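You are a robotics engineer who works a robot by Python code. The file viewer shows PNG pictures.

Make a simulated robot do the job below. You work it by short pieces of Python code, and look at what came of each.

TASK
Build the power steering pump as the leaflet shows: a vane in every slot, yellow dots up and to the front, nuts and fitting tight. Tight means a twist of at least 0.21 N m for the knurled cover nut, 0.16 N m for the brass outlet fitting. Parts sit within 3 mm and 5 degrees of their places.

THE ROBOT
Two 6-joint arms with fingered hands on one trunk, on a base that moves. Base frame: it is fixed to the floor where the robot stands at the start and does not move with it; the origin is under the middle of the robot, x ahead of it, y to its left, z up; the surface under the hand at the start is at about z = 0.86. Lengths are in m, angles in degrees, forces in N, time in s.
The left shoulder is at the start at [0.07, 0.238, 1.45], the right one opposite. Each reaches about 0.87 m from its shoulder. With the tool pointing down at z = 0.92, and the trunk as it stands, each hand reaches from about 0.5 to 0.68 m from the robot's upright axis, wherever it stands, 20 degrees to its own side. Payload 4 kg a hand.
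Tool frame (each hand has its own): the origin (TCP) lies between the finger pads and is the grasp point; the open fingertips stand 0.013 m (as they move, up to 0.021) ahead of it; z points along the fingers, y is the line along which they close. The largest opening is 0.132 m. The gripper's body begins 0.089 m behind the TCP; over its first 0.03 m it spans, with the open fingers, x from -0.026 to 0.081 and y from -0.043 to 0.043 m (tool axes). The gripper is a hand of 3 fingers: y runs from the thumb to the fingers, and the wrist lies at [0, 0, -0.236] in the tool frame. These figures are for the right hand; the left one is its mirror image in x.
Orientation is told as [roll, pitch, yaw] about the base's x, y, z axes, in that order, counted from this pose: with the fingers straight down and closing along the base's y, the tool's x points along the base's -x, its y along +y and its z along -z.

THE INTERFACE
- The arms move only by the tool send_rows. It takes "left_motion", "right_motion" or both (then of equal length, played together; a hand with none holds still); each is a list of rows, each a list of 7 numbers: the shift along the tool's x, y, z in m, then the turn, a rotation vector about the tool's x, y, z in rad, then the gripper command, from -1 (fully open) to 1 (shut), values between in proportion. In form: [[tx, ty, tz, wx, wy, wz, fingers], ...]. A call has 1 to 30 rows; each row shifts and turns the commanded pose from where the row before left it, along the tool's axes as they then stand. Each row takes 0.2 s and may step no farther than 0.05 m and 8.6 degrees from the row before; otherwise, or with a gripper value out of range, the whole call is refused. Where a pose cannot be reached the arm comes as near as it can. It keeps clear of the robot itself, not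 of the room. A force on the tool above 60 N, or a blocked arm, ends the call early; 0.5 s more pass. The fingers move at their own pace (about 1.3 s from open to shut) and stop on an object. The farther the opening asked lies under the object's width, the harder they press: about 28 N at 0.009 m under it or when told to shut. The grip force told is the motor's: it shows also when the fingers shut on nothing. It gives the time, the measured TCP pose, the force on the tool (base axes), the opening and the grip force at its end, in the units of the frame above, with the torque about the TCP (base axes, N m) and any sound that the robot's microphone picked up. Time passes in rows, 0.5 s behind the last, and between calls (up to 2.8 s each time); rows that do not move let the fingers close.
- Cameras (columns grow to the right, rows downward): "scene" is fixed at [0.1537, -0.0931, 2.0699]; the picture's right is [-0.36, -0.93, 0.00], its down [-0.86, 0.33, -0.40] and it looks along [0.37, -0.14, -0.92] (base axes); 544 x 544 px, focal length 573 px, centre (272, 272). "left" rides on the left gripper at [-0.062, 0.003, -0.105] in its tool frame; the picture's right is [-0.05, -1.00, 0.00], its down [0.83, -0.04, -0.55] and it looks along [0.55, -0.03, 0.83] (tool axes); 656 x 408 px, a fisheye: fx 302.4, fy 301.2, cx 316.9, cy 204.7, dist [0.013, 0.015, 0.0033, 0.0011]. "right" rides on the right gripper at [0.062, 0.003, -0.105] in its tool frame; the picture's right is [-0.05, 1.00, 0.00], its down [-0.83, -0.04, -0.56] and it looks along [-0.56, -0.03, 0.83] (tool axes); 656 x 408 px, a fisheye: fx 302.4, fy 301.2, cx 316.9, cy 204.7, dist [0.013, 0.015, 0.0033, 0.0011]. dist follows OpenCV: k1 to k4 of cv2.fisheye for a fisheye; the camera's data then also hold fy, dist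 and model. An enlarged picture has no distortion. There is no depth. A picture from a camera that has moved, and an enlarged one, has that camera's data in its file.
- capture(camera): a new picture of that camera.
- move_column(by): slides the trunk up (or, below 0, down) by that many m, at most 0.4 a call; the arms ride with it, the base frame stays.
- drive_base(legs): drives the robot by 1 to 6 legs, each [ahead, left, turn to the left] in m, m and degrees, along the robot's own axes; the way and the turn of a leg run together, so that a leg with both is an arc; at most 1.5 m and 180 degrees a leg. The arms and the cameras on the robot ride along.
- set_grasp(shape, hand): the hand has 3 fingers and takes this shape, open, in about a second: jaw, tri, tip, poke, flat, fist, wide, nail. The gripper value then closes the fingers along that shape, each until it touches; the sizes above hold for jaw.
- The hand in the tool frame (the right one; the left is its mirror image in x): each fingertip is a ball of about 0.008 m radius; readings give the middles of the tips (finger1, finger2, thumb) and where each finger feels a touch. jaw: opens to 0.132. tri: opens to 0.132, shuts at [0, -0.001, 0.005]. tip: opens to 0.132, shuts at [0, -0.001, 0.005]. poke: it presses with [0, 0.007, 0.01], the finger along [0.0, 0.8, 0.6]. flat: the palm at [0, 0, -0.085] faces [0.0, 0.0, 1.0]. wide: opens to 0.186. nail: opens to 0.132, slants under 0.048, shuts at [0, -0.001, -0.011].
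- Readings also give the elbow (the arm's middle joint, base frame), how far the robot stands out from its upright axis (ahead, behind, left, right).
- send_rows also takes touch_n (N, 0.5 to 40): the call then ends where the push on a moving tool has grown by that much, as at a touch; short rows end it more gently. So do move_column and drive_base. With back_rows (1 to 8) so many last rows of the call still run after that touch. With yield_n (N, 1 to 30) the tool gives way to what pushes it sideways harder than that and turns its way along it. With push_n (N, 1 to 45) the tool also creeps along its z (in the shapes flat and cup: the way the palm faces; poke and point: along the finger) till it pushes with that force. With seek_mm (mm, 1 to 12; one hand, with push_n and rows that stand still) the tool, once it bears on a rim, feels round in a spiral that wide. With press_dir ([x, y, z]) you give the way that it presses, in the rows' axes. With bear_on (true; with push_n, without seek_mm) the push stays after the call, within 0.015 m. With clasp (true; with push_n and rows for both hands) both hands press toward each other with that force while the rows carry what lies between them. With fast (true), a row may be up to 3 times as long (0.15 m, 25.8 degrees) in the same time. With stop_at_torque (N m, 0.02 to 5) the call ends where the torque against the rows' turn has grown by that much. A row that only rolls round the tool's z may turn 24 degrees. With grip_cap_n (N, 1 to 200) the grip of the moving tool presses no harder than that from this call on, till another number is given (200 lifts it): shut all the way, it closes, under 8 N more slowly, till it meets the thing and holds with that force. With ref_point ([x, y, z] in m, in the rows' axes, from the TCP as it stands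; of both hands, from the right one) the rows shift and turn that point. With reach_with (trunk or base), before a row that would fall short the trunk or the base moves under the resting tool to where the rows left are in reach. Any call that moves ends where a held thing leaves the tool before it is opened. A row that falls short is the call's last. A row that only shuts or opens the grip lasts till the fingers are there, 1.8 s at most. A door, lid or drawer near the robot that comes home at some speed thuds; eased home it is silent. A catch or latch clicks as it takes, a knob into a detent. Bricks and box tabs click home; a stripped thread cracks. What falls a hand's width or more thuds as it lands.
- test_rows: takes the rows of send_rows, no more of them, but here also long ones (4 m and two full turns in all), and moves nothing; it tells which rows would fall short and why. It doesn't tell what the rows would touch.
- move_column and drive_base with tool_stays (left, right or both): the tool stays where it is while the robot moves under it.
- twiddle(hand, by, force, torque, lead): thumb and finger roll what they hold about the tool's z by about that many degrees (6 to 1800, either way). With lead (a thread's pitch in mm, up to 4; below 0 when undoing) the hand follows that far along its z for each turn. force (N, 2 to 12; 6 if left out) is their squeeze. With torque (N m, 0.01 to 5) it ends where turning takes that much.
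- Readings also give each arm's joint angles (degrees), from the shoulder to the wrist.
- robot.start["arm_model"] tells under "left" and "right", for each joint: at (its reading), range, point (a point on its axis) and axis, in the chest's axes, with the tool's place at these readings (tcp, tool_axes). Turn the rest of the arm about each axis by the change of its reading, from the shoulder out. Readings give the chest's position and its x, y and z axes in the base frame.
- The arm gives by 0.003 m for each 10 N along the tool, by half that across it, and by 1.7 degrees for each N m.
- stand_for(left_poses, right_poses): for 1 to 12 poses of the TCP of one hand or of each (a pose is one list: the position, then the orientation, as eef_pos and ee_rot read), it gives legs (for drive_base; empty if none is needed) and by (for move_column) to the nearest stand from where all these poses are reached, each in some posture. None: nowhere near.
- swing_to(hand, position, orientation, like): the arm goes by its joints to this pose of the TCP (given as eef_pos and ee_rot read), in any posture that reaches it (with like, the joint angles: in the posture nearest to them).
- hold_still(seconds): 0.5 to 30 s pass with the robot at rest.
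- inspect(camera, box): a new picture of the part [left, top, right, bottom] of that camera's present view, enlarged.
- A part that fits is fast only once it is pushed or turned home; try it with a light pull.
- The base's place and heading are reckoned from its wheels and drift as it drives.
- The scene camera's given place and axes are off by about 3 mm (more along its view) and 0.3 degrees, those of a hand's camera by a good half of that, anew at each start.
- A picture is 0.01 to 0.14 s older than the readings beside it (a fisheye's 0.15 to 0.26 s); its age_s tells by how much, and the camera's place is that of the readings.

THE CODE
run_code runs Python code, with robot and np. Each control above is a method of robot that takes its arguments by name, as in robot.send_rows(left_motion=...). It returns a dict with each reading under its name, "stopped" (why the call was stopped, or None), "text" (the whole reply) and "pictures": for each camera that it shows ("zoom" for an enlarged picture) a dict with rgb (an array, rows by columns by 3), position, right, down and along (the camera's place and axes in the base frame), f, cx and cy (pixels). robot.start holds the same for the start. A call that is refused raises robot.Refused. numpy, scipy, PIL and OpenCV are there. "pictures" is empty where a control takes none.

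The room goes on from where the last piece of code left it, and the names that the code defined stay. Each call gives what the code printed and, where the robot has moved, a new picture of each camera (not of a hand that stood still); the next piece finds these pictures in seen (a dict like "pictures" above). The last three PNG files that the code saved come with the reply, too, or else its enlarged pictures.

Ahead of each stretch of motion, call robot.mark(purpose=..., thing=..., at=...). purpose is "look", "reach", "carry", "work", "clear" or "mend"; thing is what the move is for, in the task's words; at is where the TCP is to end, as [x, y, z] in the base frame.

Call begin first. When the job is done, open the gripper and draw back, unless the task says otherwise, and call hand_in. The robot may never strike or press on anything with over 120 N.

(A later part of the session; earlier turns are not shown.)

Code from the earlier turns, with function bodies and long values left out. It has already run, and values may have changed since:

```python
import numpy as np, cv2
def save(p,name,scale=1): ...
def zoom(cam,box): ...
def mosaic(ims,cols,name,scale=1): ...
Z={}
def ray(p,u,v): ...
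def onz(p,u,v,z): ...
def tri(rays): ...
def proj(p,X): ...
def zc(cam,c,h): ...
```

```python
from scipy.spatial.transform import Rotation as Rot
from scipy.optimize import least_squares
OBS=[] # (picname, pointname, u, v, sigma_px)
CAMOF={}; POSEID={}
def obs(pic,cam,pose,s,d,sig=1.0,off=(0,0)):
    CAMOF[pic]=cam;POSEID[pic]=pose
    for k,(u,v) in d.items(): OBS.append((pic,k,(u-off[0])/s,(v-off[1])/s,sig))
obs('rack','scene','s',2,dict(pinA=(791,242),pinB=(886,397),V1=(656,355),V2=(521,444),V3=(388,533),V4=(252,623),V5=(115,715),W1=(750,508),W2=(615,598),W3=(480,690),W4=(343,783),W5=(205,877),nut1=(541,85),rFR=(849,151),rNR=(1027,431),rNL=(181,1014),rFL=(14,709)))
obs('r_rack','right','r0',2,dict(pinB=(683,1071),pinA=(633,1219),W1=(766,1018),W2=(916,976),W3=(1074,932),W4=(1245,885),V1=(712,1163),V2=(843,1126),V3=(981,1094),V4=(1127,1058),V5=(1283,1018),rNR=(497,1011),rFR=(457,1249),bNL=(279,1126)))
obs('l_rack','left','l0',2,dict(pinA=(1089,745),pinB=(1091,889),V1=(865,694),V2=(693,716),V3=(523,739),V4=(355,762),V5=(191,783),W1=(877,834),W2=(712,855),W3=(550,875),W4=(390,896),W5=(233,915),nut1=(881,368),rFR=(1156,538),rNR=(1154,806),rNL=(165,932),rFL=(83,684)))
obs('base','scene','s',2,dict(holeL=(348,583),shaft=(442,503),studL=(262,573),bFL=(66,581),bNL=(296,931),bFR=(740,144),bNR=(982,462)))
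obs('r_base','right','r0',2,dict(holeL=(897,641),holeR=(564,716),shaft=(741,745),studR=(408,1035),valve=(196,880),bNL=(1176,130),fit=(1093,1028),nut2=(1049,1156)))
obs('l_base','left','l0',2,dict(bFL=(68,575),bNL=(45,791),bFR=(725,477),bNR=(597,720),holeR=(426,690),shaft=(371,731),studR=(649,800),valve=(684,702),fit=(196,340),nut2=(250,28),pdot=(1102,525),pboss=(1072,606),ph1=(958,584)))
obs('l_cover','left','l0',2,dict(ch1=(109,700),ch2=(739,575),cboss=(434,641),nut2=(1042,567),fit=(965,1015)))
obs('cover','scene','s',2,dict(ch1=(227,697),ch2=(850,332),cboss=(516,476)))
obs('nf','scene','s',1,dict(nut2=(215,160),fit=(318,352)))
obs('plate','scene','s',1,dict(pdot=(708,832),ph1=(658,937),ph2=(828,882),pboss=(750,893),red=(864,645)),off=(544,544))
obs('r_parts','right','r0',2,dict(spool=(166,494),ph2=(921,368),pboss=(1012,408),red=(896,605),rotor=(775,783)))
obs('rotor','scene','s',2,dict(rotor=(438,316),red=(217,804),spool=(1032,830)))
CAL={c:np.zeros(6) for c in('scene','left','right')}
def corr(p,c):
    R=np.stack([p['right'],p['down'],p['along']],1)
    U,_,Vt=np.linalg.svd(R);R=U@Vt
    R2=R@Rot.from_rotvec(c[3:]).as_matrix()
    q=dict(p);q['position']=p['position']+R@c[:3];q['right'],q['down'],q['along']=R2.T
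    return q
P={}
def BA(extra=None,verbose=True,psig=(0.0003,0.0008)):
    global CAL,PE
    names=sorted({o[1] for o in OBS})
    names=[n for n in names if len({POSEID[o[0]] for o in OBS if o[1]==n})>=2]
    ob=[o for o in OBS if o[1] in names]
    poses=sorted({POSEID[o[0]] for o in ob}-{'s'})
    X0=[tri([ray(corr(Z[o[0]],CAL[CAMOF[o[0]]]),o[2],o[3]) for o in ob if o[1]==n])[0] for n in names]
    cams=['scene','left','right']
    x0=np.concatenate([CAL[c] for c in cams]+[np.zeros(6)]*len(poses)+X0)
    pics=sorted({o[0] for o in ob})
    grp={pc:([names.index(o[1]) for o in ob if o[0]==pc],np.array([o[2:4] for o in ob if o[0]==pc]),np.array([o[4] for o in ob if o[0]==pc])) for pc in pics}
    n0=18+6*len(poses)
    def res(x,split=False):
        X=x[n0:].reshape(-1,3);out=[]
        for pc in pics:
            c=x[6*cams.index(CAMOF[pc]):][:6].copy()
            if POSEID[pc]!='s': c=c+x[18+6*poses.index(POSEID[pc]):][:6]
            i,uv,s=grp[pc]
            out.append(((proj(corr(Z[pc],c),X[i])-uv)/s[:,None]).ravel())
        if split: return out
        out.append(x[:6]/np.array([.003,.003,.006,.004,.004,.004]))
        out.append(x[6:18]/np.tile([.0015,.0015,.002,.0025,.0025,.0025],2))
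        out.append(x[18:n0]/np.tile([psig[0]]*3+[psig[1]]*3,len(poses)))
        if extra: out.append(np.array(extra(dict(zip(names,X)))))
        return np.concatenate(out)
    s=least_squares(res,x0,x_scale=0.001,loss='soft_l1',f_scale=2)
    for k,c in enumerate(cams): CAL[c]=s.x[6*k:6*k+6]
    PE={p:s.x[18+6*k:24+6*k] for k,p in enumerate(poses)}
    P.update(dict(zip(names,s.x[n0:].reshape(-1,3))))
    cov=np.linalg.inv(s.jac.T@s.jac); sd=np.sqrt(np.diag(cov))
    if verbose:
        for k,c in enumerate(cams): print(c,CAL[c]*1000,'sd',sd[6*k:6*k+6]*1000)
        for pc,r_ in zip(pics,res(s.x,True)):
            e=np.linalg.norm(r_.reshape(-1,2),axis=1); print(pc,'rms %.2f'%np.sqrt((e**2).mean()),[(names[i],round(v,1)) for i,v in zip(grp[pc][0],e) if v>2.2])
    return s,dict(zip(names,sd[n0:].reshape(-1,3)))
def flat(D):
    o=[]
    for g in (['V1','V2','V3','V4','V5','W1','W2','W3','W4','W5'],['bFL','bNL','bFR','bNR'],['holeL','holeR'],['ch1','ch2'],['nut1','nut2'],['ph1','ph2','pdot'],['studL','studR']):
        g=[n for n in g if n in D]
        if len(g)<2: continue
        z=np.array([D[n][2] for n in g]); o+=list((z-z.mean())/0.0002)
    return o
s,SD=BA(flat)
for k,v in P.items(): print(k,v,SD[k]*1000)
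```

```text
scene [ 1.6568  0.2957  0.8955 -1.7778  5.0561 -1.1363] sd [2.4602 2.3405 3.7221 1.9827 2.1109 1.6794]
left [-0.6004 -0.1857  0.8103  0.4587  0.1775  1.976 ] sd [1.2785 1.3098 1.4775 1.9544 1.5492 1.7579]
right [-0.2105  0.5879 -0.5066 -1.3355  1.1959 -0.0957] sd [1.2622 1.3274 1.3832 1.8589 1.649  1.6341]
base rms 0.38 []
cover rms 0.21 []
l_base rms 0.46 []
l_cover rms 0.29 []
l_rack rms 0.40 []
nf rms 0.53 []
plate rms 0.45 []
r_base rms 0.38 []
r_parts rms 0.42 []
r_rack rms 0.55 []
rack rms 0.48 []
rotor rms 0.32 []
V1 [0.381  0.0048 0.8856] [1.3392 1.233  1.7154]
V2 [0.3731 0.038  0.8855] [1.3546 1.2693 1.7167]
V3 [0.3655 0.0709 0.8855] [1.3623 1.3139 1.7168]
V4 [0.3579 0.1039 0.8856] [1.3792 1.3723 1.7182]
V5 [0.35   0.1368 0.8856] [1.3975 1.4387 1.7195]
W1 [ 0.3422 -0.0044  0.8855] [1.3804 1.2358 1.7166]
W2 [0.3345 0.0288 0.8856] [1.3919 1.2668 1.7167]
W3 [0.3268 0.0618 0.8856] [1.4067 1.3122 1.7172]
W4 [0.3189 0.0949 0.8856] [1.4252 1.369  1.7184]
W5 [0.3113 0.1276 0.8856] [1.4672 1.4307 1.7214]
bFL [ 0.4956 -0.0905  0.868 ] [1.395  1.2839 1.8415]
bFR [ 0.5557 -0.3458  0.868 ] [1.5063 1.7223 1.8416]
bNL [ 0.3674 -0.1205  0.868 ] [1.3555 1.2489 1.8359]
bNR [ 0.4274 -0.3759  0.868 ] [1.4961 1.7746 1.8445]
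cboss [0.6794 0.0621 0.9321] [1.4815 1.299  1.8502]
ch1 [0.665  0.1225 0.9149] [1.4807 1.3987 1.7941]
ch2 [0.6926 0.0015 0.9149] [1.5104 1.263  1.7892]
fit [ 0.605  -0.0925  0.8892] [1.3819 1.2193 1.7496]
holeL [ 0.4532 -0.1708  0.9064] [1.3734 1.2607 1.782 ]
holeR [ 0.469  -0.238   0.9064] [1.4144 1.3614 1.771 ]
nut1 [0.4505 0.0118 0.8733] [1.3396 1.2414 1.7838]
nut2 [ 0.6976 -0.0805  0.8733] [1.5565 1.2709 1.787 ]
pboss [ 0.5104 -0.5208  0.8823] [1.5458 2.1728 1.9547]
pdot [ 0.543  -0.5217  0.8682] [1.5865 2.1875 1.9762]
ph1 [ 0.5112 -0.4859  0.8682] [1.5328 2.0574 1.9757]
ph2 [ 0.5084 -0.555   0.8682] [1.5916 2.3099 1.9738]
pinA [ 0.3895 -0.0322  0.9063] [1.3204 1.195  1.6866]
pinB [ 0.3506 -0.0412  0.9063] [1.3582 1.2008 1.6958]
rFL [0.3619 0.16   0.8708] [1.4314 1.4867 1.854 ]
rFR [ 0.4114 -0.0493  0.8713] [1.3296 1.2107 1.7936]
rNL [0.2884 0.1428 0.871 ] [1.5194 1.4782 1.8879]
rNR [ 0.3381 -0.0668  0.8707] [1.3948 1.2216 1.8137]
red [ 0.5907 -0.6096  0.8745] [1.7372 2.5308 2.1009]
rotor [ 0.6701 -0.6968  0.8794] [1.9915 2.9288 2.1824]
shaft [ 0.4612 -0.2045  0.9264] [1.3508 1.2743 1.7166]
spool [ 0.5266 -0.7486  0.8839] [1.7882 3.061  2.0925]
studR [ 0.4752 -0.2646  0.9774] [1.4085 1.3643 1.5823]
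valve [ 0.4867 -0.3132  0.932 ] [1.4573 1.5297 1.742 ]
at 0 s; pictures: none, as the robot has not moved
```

```python
S0=robot.start['pictures']['scene']
def sc(p): return corr(p,CAL['scene'])
for n,(u,v,z) in dict(edge1=(140,541,.86),edge2=(527,266,.86),edge3=(374,104,.86),leafBL=(204,285,.86),leafBR=(375,233,.86),back=(60,262,.86)).items(): print(n,onz(sc(S0),u,v,z))
for n,(u,v,z) in dict(dot=(245,630,.88),hole=(235,729,.88),green=(297,925,.875)).items(): print(n,onz(sc(Z['ring']),u,v-544,z))
# leaflet top corners : try heights
for z in (1.0,1.05,1.1,1.15): print(z,onz(sc(S0),168,167,z),onz(sc(S0),367,112,z))
AM=robot.start['arm_model']
def fk(hand,q):
    m=AM[hand];R=np.eye(3);t=np.zeros(3);pts=[];axs=[]
    for i in range(7):
        a=np.array(m['axis'][i]);p=np.array(m['point'][i])
        pts.append(R@p+t);axs.append(R@a)
        if i==2: continue
        Ri=Rot.from_rotvec(a/np.linalg.norm(a)*np.radians(q[i]-m['at'][i])).as_matrix()
        t=R@(p-Ri@p)+t;R=R@Ri
    return R@np.array(m['tcp'])+t,R@np.array(m['tool_axes']).T,pts
R0=np.diag([-1.,1,-1])
def rpy2R(e): return Rot.from_euler('xyz',e,degrees=True).as_matrix()@R0
def R2rpy(R): return Rot.from_matrix(R@R0.T).as_euler('xyz',degrees=True)
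def Rz(a): return Rot.from_euler('z',a,degrees=True).as_matrix()
def ik(hand,pos,R,stand=(0,0,0),cz=1.4485,q0=None):
    B=Rz(stand[2]);p=B.T@(np.array(pos)-np.array([stand[0],stand[1],cz]))-np.array([.005,0,0]);Rl=B.T@R
    m=AM[hand];idx=[0,1,3,4,5,6]
    q=np.array(q0 if q0 is not None else [20,10,0,90,0,-105,-90 if hand=='right' else 90],float)
    def f(x):
        q[idx]=x;t,Rr,_=fk(hand,q);return np.r_[t-p,0.2*Rot.from_matrix(Rr@Rl.T).as_rotvec()]
    s=least_squares(f,q[idx],x_scale=10)
    q[idx]=s.x;q=(q+180)%360-180
    rg=np.array(m['range']);mar=np.minimum(q-rg[:,0],rg[:,1]-q)[idx]
    return q.round(1),np.linalg.norm(s.fun),mar
for hand in('right','left'):
  for n in('pinB','W5','V5','shaft','valve','cboss','nut2','fit','pboss'):
    for dz in (0,0.06):
        q,e,m=ik(hand,P[n]+[0,0,dz],rpy2R([0,0,13]));print(hand,n,dz,q,round(e,4),m.min().round(1))
```

```text
edge1 [0.2067 0.1482 0.86  ]
edge2 [ 0.4405 -0.8452  0.86  ]
edge3 [ 0.9913 -0.7136  0.86  ]
leafBL [ 0.6635 -0.1328  0.86  ]
leafBR [ 0.6444 -0.5531  0.86  ]
back [0.8372 0.1594 0.86  ]
dot [ 0.8852 -0.6782  0.88  ]
hole [ 0.8418 -0.6529  0.88  ]
green [ 0.7499 -0.6379  0.875 ]
1.0 [ 0.8993 -0.1433  1.    ] [ 0.8791 -0.6169  1.    ]
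1.05 [ 0.8644 -0.141   1.05  ] [ 0.8452 -0.5925  1.05  ]
1.1 [ 0.8295 -0.1387  1.1   ] [ 0.8112 -0.5681  1.1   ]
1.15 [ 0.7946 -0.1365  1.15  ] [ 0.7772 -0.5436  1.15  ]
right pinB 0 [ -14.4  -40.7    0.    99.   -39.5  -82.6 -108.9] 0.0 -17.7
right pinB 0.06 [ -17.   -51.7    0.   108.3  -48.9  -84.9 -117.3] 0.0 -28.7
right W5 0 [-16.8 -56.2   0.   73.4 -61.6 -64.7 -87.8] 0.0 -33.2
right W5 0.06 [-29.8 -72.8   0.   84.2 -76.  -58.8 -96.6] 0.0 -49.8
right V5 0 [ -4.4 -50.7   0.   64.6 -55.1 -70.3 -82.3] 0.0 -27.7
right V5 0.06 [-12.4 -61.7   0.   76.2 -65.1 -71.5 -90.2] 0.0 -38.7
right shaft 0 [   7.9   -5.5    0.    92.    -5.5 -100.  -103.2] 0.0 15.0
right shaft 0.06 [   9.7   -6.4    0.   100.7   -6.7 -110.4 -104.3] 0.0 4.6
right valve 0 [  12.8   11.7    0.    85.6   11.6  -98.6 -103.9] 0.0 16.4
right valve 0.06 [  14.4   13.5    0.    94.3   13.8 -108.7 -101.9] 0.0 6.3
right cboss 0 [ 56.9 -23.8   0.   10.7 -13.  -57.6 -78.3] 0.0663 -0.8
right cboss 0.06 [ 62.5 -24.7   0.   10.7 -11.2 -65.5 -78. ] 0.0502 -1.7
right nut2 0 [ 53.6 -12.2   0.   10.7  -7.7 -53.  -89.9] 0.0652 8.7
right nut2 0.06 [ 58.8 -12.8   0.   10.7  -6.8 -61.5 -89.7] 0.0449 8.7
right fit 0 [ 53.2 -13.1   0.   10.6  -8.6 -64.6 -88.8] 0.0012 8.6
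right fit 0.06 [ 41.2 -14.7   0.   43.8 -11.  -86.1 -92.4] 0.0 8.3
right pboss 0 [  30.5   29.2    0.    39.8   25.7  -75.5 -125.8] 0.0 37.8
right pboss 0.06 [  25.8   33.1    0.    56.5   29.5  -87.1 -120.6] 0.0 27.9
left pinB 0 [ -81.8 -129.7    0.    87.7 -139.9  -10.   113.3] 0.0 -106.7
left pinB 0.06 [-20.1 -63.9   0.   97.1 -61.9 -73.3  96.3] 0.0 -40.9
left W5 0 [-20.5 -26.3   0.  108.4 -24.6 -86.3  94.9] 0.0 -3.3
left W5 0.06 [-21.6 -34.5   0.  118.7 -31.9 -92.8  87.2] 0.0 -11.5
left V5 0 [-12.8 -21.4   0.  103.3 -20.9 -89.7  98.2] 0.0 1.6
left V5 0.06 [-13.  -27.1   0.  113.4 -26.6 -98.1  92.5] 0.0 -4.1
left shaft 0 [ 45.9 -42.5   0.   10.7 -30.2 -65.9 148.5] 0.0117 -19.5
left shaft 0.06 [-100.9 -133.9    0.    27.6  170.6  -55.3  154. ] 0.0 -110.9
left valve 0 [-119.6 -133.1    0.    10.7  154.8  -46.   159. ] 0.0749 -110.1
left valve 0.06 [ 51.4 -49.2   0.   10.8 -28.5 -63.4 153. ] 0.0587 -26.2
left cboss 0 [ 58.3 -14.6   0.   10.8  -8.  -62.7 118.3] 0.0373 8.4
left cboss 0.06 [ 63.8 -15.2   0.   10.8  -6.8 -71.1 118.4] 0.0214 7.8
left nut2 0 [ 51.9 -23.4   0.   10.8 -14.8 -47.5 127.9] 0.1034 -0.4
left nut2 0.06 [ 57.1 -24.5   0.   10.8 -13.3 -55.  128.3] 0.0828 -1.5
left fit 0 [ 50.7 -27.6   0.   10.8 -18.2 -56.8 132.6] 0.048 -4.6
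left fit 0.06 [ 56.4 -29.    0.   10.8 -16.2 -65.6 133.1] 0.029 -6.0
left pboss 0 [ 36.7 -51.2   0.   10.8 -38.4 -34.5 156.3] 0.2267 -28.2
left pboss 0.06 [ 41.5 -53.5   0.   10.8 -36.1 -39.  157.4] 0.2058 -30.5
at 0 s; pictures: none, as the robot has not moved
```

```python
Z['s_leg']=zoom('scene',[360,220,544,404]); save(Z['s_leg'],'a.png',1.5)
Z['s_body']=zoom('scene',[130,400,430,544]); save(Z['s_body'],'b.png',1.5)
Z['l_body']=zoom('left',[220,270,480,408]); save(Z['l_body'],'c.png',1.5)
```

```text
at 0 s; pictures: a.png, b.png, c.png
```

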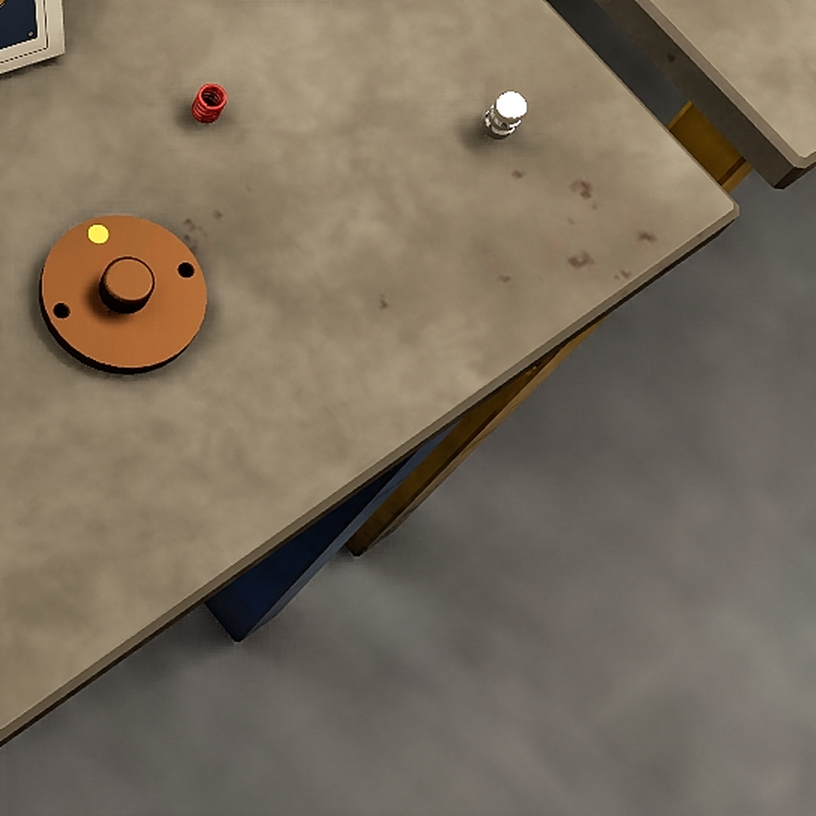

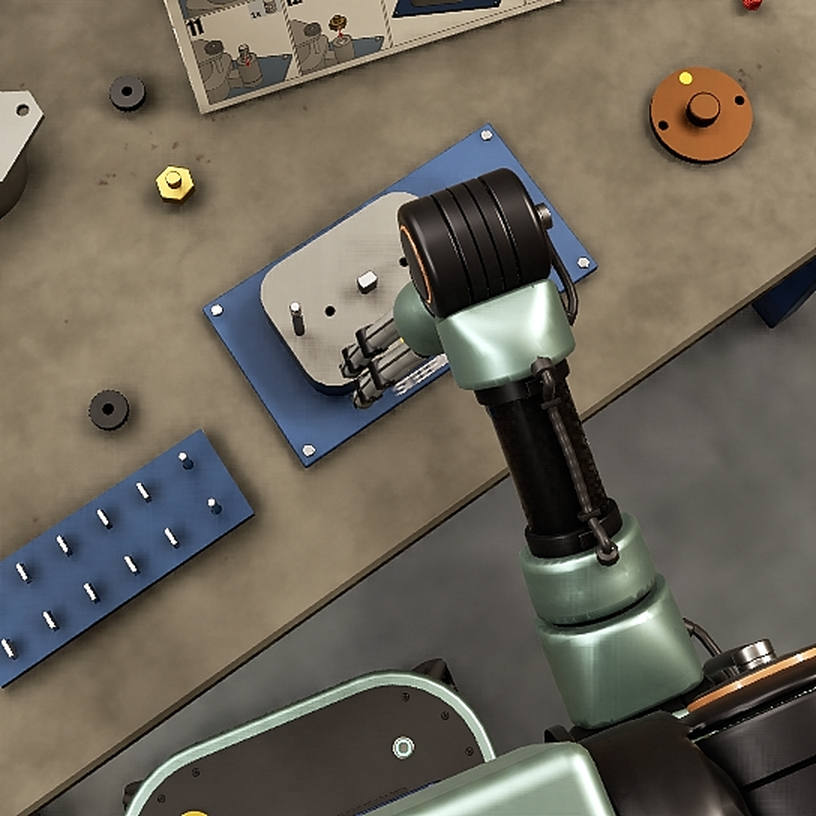

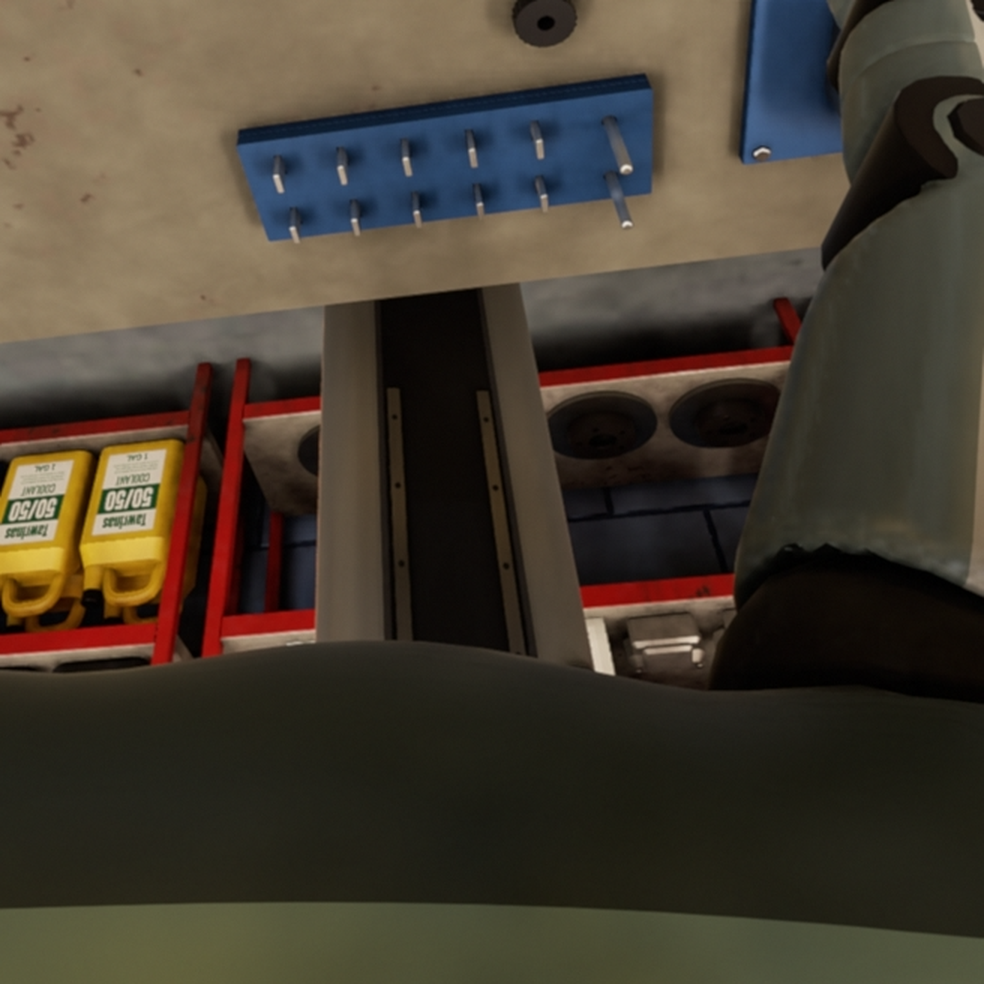

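```python
TH=13.2
def uv(p): return Rz(-TH)@np.array([p[0],p[1],p[2] if len(p)>2 else 0])
def xy(p): return Rz(TH)@np.array([p[0],p[1],p[2] if len(p)>2 else 0])
print('leg',uv(onz(sc(Z['s_leg']),237/1.5,641/1.5,0)),uv(onz(sc(Z['s_leg']),205/1.5,600/1.5,0)))
X,e=tri([ray(sc(Z['s_body']),402/1.5,747/1.5),ray(Z['r_rack'],14,365)]);print('button',X,e)
zb=X[2]
for u,v in((300,700),(430,662),(490,745),(128,790)): print(onz(sc(Z['s_body']),u/1.5,v/1.5,zb))
for u,v in((48,362),(360,336),(80,315),(295,303),(350,280)): print('col',onz(Z['r_rack'],u/2,v/2,zb))
for k in ['V5','W5','pinA','pinB','shaft','valve','cboss','nut1','nut2','fit','pboss','red','spool','rotor']: print(k,uv(P[k]))
print(uv([0.2067,0.1482]),uv([.4405,-.8452]))
# ring centre from dot and hole
d=np.array([0.8852,-0.6782]);h=np.array([0.8418,-0.6529]);m=(d+h)/2;t=(d-h);n=np.array([-t[1],t[0]])/np.linalg.norm(t)
print(np.linalg.norm(t),m+n*0.0238,uv(m+n*0.0238))
P['ring']=np.r_[m+n*0.0238,0.88];P['green']=np.array([0.7499,-0.6379,0.875])
```

```text
leg [ 0.2602 -0.8613  0.    ] [ 0.3021 -0.8617  0.    ]
button [ 0.1455 -0.1205  0.2529] [0.0007646635218564116, 0.0007646635218564369]
[ 0.2293 -0.034   0.2529]
[ 0.2144 -0.1795  0.2529]
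[ 0.1138 -0.2085  0.2529]
[0.2117 0.166  0.2529]
col [-0.0517 -0.115   0.2529]
col [-0.0508  0.1146  0.2529]
col [-0.0707 -0.0929  0.2529]
col [-0.0674  0.0629  0.2529]
col [-0.0748  0.0998  0.2529]
V5 [0.372  0.0533 0.8856]
W5 [0.3322 0.0532 0.8856]
pinA [ 0.3719 -0.1203  0.9063]
pinB [ 0.332  -0.1202  0.9063]
shaft [ 0.4023 -0.3044  0.9264]
valve [ 0.4023 -0.4161  0.932 ]
cboss [ 0.6756 -0.0947  0.9321]
nut1 [ 0.4413 -0.0914  0.8733]
nut2 [ 0.6608 -0.2376  0.8733]
fit [ 0.5679 -0.2282  0.8892]
pboss [ 0.378  -0.6235  0.8823]
red [ 0.4359 -0.7284  0.8745]
spool [ 0.3417 -0.849   0.8839]
rotor [ 0.4933 -0.8314  0.8794]
[0.2351 0.0971 0.    ] [ 0.2359 -0.9235  0.    ]
0.05023594330755618 [ 0.8755 -0.645 ] [ 0.7051 -0.8279  0.    ]
at 0 s; pictures: none, as the robot has not moved
```

```python
SH=np.array([0.0663,-0.2375,0.0007])
q4s=np.linspace(11,144,400)
Wv=[];Fv=[]
for a in q4s:
    t,R,pts=fk('right',[0,0,0,a,0,-90,-90]);Wv.append(pts[5]-SH);f=pts[5]-pts[4];Fv.append(f/np.linalg.norm(f))
Wv=np.array(Wv);Fv=np.array(Fv);Dv=np.linalg.norm(Wv,axis=1)
print(Dv.max(),Dv.min())
def quick(pl):  # TCP in chest frame, tool down -> q1,q2,q4,q6,d
    w=pl+np.array([0,0,.236])-SH;d=np.linalg.norm(w,axis=-1)
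    q4=np.interp(d,Dv[::-1],q4s[::-1]);a=np.interp(q4,q4s,Wv[:,0]);b=-np.interp(q4,q4s,Wv[:,2])
    s2=-w[...,1]/b;q2=np.arcsin(np.clip(s2,-1,1))
    q1=np.arctan2(w[...,0],-w[...,2])-np.arctan2(a,b*np.cos(q2))
    fx=np.interp(q4,q4s,Fv[:,0]);fz=np.interp(q4,q4s,Fv[:,2])
    up=fx*np.sin(q1)+fz*np.cos(q2)*np.cos(q1)
    return np.degrees(q1),np.degrees(q2),q4,90+np.degrees(np.arcsin(up)),d,np.abs(s2)
def margin(pt,su,sv,h,cz):
    du=pt[0]-su;dv=pt[1]-sv;c,s=np.cos(np.radians(h)),np.sin(np.radians(h))
    pl=np.stack([c*du+s*dv-.005,-s*du+c*dv,pt[2]-cz+0*du],-1)
    q1,q2,q4,q6,d,s2=quick(pl)
    return np.minimum.reduce([q1+66,q2+23,60-q2,140-q4,115-q6,(0.632-d)*500])
G=np.meshgrid(np.arange(-.15,.27,.01),np.arange(-.6,.4,.01),np.arange(-45,61,3.),indexing='ij')
def pts_for(names):
    L=[]
    for n in names:
        if n=='house': L+=[np.r_[uv(P['shaft'])[:2],z] for z in(.92,.98)]
        elif n=='houseH': L+=[np.r_[uv(P['shaft'])[:2],z] for z in(.95,1.04)]
        elif n=='valve': L+=[np.r_[uv(P['valve'])[:2],z] for z in(.93,1.0)]
        else: L+=[uv(P[n])+[0,0,dz] for dz in(-.008,.05)]
    return L
def best(names,czs=(1.49,1.4485,1.41),hs=None):
    for cz in czs:
        M=np.minimum.reduce([margin(p,*G,cz) for p in pts_for(names)])
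        if hs is not None: M=np.where(np.abs(G[2]-hs)<1.6,M,-99)
        i=np.unravel_index(M.argmax(),M.shape);print(names,cz,'margin %.1f'%M[i],[round(g[i],2) for g in G])
best(['pinA','pinB','house','rotor','ring'])
best(['house','rotor','ring'])
best(['pinA','pinB','house','rotor'])
best(['house','W5','V5','pboss','green'])
best(['house','W5','V5','pboss'])
best(['houseH','pboss','green','cboss','nut1','nut2','red','spool','fit','valve'])
best(['houseH','pboss','green','cboss','nut1','nut2'])
best(['red','spool','fit','valve'])
best(['houseH','cboss','nut1','nut2'])
```

```text
0.6388594143692342 0.2534175710298927
['pinA', 'pinB', 'house', 'rotor', 'ring'] 1.49 margin -16.0 [np.float64(0.01), np.float64(-0.49), np.float64(33.0)]
['pinA', 'pinB', 'house', 'rotor', 'ring'] 1.4485 margin -19.1 [np.float64(-0.02), np.float64(-0.49), np.float64(27.0)]
['pinA', 'pinB', 'house', 'rotor', 'ring'] 1.41 margin -18.5 [np.float64(-0.04), np.float64(-0.5), np.float64(27.0)]
['house', 'rotor', 'ring'] 1.49 margin -5.5 [np.float64(0.0), np.float64(-0.6), np.float64(39.0)]
['house', 'rotor', 'ring'] 1.4485 margin -8.5 [np.float64(-0.03), np.float64(-0.59), np.float64(33.0)]
['house', 'rotor', 'ring'] 1.41 margin -9.5 [np.float64(-0.05), np.float64(-0.6), np.float64(33.0)]
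['pinA', 'pinB', 'house', 'rotor'] 1.49 margin -1.2 [np.float64(-0.12), np.float64(-0.4), np.float64(36.0)]
['pinA', 'pinB', 'house', 'rotor'] 1.4485 margin -1.1 [np.float64(-0.15), np.float64(-0.39), np.float64(33.0)]
['pinA', 'pinB', 'house', 'rotor'] 1.41 margin -3.4 [np.float64(-0.15), np.float64(-0.35), np.float64(30.0)]
['house', 'W5', 'V5', 'pboss', 'green'] 1.49 margin -16.9 [np.float64(0.06), np.float64(-0.34), np.float64(39.0)]
['house', 'W5', 'V5', 'pboss', 'green'] 1.4485 margin -21.5 [np.float64(-0.03), np.float64(-0.28), np.float64(21.0)]
['house', 'W5', 'V5', 'pboss', 'green'] 1.41 margin -21.2 [np.float64(-0.06), np.float64(-0.27), np.float64(18.0)]
['house', 'W5', 'V5', 'pboss'] 1.49 margin 0.2 [np.float64(-0.15), np.float64(-0.09), np.float64(24.0)]
['house', 'W5', 'V5', 'pboss'] 1.4485 margin -2.8 [np.float64(-0.15), np.float64(-0.04), np.float64(21.0)]
['house', 'W5', 'V5', 'pboss'] 1.41 margin -3.3 [np.float64(-0.15), np.float64(-0.01), np.float64(18.0)]
['houseH', 'pboss', 'green', 'cboss', 'nut1', 'nut2', 'red', 'spool', 'fit', 'valve'] 1.49 margin -18.4 [np.float64(0.08), np.float64(-0.19), np.float64(12.0)]
['houseH', 'pboss', 'green', 'cboss', 'nut1', 'nut2', 'red', 'spool', 'fit', 'valve'] 1.4485 margin -25.5 [np.float64(0.06), np.float64(-0.16), np.float64(6.0)]
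['houseH', 'pboss', 'green', 'cboss', 'nut1', 'nut2', 'red', 'spool', 'fit', 'valve'] 1.41 margin -28.3 [np.float64(0.04), np.float64(-0.15), np.float64(3.0)]
['houseH', 'pboss', 'green', 'cboss', 'nut1', 'nut2'] 1.49 margin -14.0 [np.float64(0.08), np.float64(-0.32), np.float64(33.0)]
['houseH', 'pboss', 'green', 'cboss', 'nut1', 'nut2'] 1.4485 margin -23.1 [np.float64(0.05), np.float64(-0.2), np.float64(9.0)]
['houseH', 'pboss', 'green', 'cboss', 'nut1', 'nut2'] 1.41 margin -27.3 [np.float64(0.04), np.float64(-0.16), np.float64(3.0)]
['red', 'spool', 'fit', 'valve'] 1.49 margin 2.3 [np.float64(0.04), np.float64(-0.17), np.float64(0.0)]
['red', 'spool', 'fit', 'valve'] 1.4485 margin 0.4 [np.float64(0.05), np.float64(-0.13), np.float64(-3.0)]
['red', 'spool', 'fit', 'valve'] 1.41 margin -2.7 [np.float64(-0.06), np.float64(-0.15), np.float64(6.0)]
['houseH', 'cboss', 'nut1', 'nut2'] 1.49 margin 5.4 [np.float64(0.03), np.float64(-0.11), np.float64(24.0)]
['houseH', 'cboss', 'nut1', 'nut2'] 1.4485 margin 5.2 [np.float64(0.18), np.float64(0.18), np.float64(-18.0)]
['houseH', 'cboss', 'nut1', 'nut2'] 1.41 margin 5.7 [np.float64(0.26), np.float64(0.28), np.float64(-30.0)]
at 0 s; pictures: none, as the robot has not moved
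```

```python
def table(names,cz=1.49,hs=(-15,0,9,18,27,36)):
    M=np.minimum.reduce([margin(p,*G,cz) for p in pts_for(names)])
    for h in hs:
        m=np.where(np.abs(G[2]-h)<1.6,M,-99);i=np.unravel_index(m.argmax(),m.shape)
        print(names,'margin %.1f'%m[i],[float(round(g[i],2)) for g in G])
table(['pinA','pinB','house'])
table(['W5','V5','V1','house'])
table(['rotor','house'])
table(['pboss','green','house'])
table(['cboss','nut1','nut2','houseH'],hs=(-27,-15,0,9,18,27))
table(['red','spool','valve','fit'],hs=(-27,-15,0,9,18,27))
```

```text
['pinA', 'pinB', 'house'] margin 20.6 [0.09, 0.32, -15.0]
['pinA', 'pinB', 'house'] margin 19.4 [-0.05, 0.23, 0.0]
['pinA', 'pinB', 'house'] margin 19.1 [-0.13, 0.16, 9.0]
['pinA', 'pinB', 'house'] margin 17.0 [-0.15, 0.04, 18.0]
['pinA', 'pinB', 'house'] margin 16.5 [-0.15, -0.14, 27.0]
['pinA', 'pinB', 'house'] margin 16.7 [-0.15, -0.22, 36.0]
['W5', 'V5', 'V1', 'house'] margin 16.7 [0.12, 0.35, -15.0]
['W5', 'V5', 'V1', 'house'] margin 16.5 [-0.04, 0.26, 0.0]
['W5', 'V5', 'V1', 'house'] margin 15.8 [-0.12, 0.18, 9.0]
['W5', 'V5', 'V1', 'house'] margin 12.5 [-0.15, 0.08, 18.0]
['W5', 'V5', 'V1', 'house'] margin 8.7 [-0.15, -0.03, 27.0]
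['W5', 'V5', 'V1', 'house'] margin 8.6 [-0.15, -0.14, 36.0]
['rotor', 'house'] margin -14.2 [0.26, -0.1, -15.0]
['rotor', 'house'] margin -3.1 [0.26, -0.11, 0.0]
['rotor', 'house'] margin -1.5 [0.15, -0.16, 9.0]
['rotor', 'house'] margin 2.1 [0.01, -0.27, 18.0]
['rotor', 'house'] margin 6.6 [-0.11, -0.43, 27.0]
['rotor', 'house'] margin 7.9 [-0.15, -0.53, 36.0]
['pboss', 'green', 'house'] margin -18.8 [0.26, -0.1, -15.0]
['pboss', 'green', 'house'] margin -12.6 [0.17, -0.15, 0.0]
['pboss', 'green', 'house'] margin -9.7 [0.11, -0.2, 9.0]
['pboss', 'green', 'house'] margin -4.8 [0.05, -0.27, 18.0]
['pboss', 'green', 'house'] margin 1.5 [0.0, -0.34, 27.0]
['pboss', 'green', 'house'] margin 6.7 [-0.06, -0.47, 36.0]
['cboss', 'nut1', 'nut2', 'houseH'] margin 1.7 [0.26, 0.21, -27.0]
['cboss', 'nut1', 'nut2', 'houseH'] margin 5.1 [0.19, 0.15, -15.0]
['cboss', 'nut1', 'nut2', 'houseH'] margin 2.3 [0.1, 0.05, 0.0]
['cboss', 'nut1', 'nut2', 'houseH'] margin 3.6 [0.07, 0.0, 9.0]
['cboss', 'nut1', 'nut2', 'houseH'] margin 4.9 [0.04, -0.07, 18.0]
['cboss', 'nut1', 'nut2', 'houseH'] margin 4.2 [0.03, -0.14, 27.0]
['red', 'spool', 'valve', 'fit'] margin -15.8 [0.09, -0.15, -27.0]
['red', 'spool', 'valve', 'fit'] margin -8.4 [0.08, -0.14, -15.0]
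['red', 'spool', 'valve', 'fit'] margin 2.3 [0.04, -0.17, 0.0]
['red', 'spool', 'valve', 'fit'] margin -1.6 [-0.01, -0.18, 9.0]
['red', 'spool', 'valve', 'fit'] margin -4.7 [-0.06, -0.2, 18.0]
['red', 'spool', 'valve', 'fit'] margin -6.8 [-0.09, -0.22, 27.0]
at 0 s; pictures: none, as the robot has not moved
```

```python
LAST=dict(robot.start)
def upd(r):
    global LAST
    LAST={**LAST,**{k:v for k,v in r.items() if k!='pictures'}};return r
def pose(h='right'): return np.array(LAST[h+'_eef_pos'],float),rpy2R(LAST[h+'_ee_rot'])
def brief(r,h='right'):
    print('t',r.get('time_s'),'stop:',r.get('stopped'),'| pos',r.get(h+'_eef_pos'),'rot',r.get(h+'_ee_rot'),'F',r.get(h+'_ft_force'),'T',r.get(h+'_torque'),'w',r.get(h+'_grip_width'),'gf',r.get(h+'_gripper_force'),'q',r.get(h+'_joint angles'))
    known=('left_','right_','time_s','trunk travel','robot x','stands out','chest ')
    for l in r['text'].split('\n'):
        if not l.startswith(known) or 'touch' in l: print('   ',l)
for st in [(-0.08,-0.16,30),(-0.03,-0.19,30),(-0.1,-0.12,28)]:
    print(st,[round(float(margin(p,np.array(st[0]),np.array(st[1]),np.array(st[2]*1.),1.4885)),1) for p in pts_for(['pinA','pinB','house'])])
def leg_to(su,sv,h,arc=True):
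    x,y,hd=LAST['robot x, y, heading'];t=xy([su,sv]);dh=h+TH-hd
    d=Rz(-hd)@(t-[x,y,0])
    if arc and abs(dh)>0.01:
        a=np.radians(dh)/2;d=Rz(-dh/2)@d*a/np.sin(a)
    return [round(float(d[0]),4),round(float(d[1]),4),round(float(dh),2)]
L=leg_to(-0.09,-0.14,28);print(L)
robot.mark(purpose='reach',thing='pin',at=[0.3506,-0.0412,0.93])
r=upd(robot.move_column(by=0.04));brief(r)
r=upd(robot.drive_base(legs=[L]));print(r['text']);print(xy([-0.09,-0.14]))
```

```text
(-0.08, -0.16, 30) [15.5, 14.0, 11.1, 8.4, 28.7, 21.8]
(-0.03, -0.19, 30) [6.2, 2.4, 0.8, -4.8, 26.1, 17.4]
(-0.1, -0.12, 28) [20.5, 15.4, 16.8, 15.4, 29.0, 21.1]
[-0.1102, -0.1316, 41.4]
t 1.1 stop: None | pos [0.3799, -0.2393, 1.0265] rot [0.1, 0.2, 0.0] F [0.0, -1.3, 0.0] T [-0.03, 0.01, -0.01] w 0.1317 gf 0.0 q [-4.4, 0.2, 0.0, 117.6, 0.3, -113.2, -89.9]
time_s: 4.1
left_eef_pos: [0.3461, 0.3438, 1.1562]
left_ee_rot: [0.0, 0.1, 41.1]
left_ft_force: [-0.1, 0.4, 0.0]
left_torque: [0.03, 0.01, -0.01]
left_grip_width: 0.1319
left_gripper_force: 0.1
left_shape: jaw
left_fingertips: [[-0.0115, 0.0744, 0.0052], [0.0122, 0.0746, 0.0055], [0.0, -0.0754, 0.0046]]
left_joint angles: [49.6, -14.0, 0.0, 60.5, -9.6, -110.7, 97.4]
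left_elbow: [0.0861, 0.1777, 1.3126]
right_eef_pos: [0.3896, -0.0898, 1.0276]
right_ee_rot: [-0.1, 0.1, 41.1]
right_ft_force: [0.1, -0.2, -0.4]
right_torque: [0.03, -0.03, -0.01]
right_grip_width: 0.1317
right_gripper_force: 0.0
right_shape: jaw
right_fingertips: [[0.0114, 0.0741, 0.0046], [-0.0118, 0.075, 0.0043], [0.0003, -0.0753, 0.0036]]
right_joint angles: [-4.4, 0.2, 0.0, 117.6, 0.2, -113.2, -89.9]
right_elbow: [0.1587, -0.2853, 1.1658]
trunk travel left (down, up): [-0.935, 0.005]
robot x, y, heading: [-0.0549, -0.1572, 41.2]
stands out: [0.719, 0.262, 0.303, 0.325]
chest position: [-0.0519, -0.1545, 1.4887]
chest axes: [[0.7543, 0.6565, -0.0025], [-0.6565, 0.7543, 0.0005], [0.0022, 0.0013, 1.0]]
[-0.0557 -0.1569  0.    ]
at 4 s; pictures: scene, right, left
```

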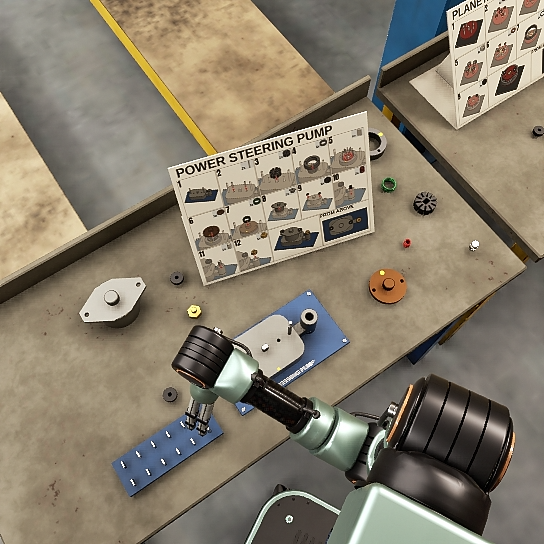

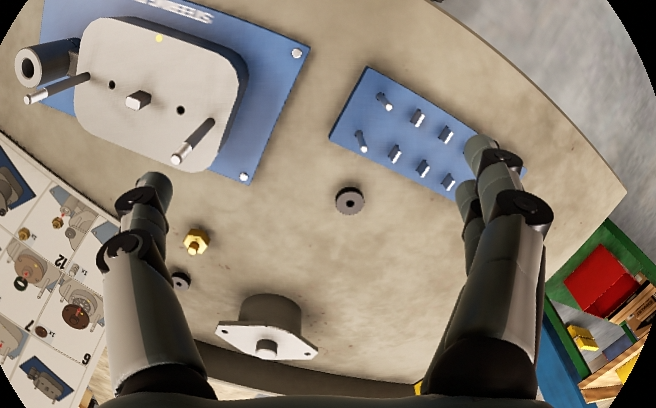

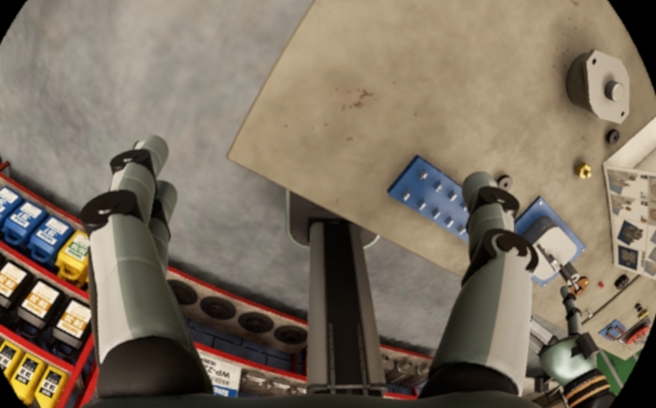

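```python
Z['r1_h']=zoom('right',[10,0,230,190]);save(Z['r1_h'],'a.png',2)
Z['r1_r']=zoom('right',[320,60,480,220]);save(Z['r1_r'],'b.png',2)
Z['s1_h']=zoom('scene',[240,290,350,400]);save(Z['s1_h'],'c.png',2)
Z['r1_f']=zoom('right',[160,220,330,370])
```

```text
at 4 s; pictures: a.png, b.png, c.png
```

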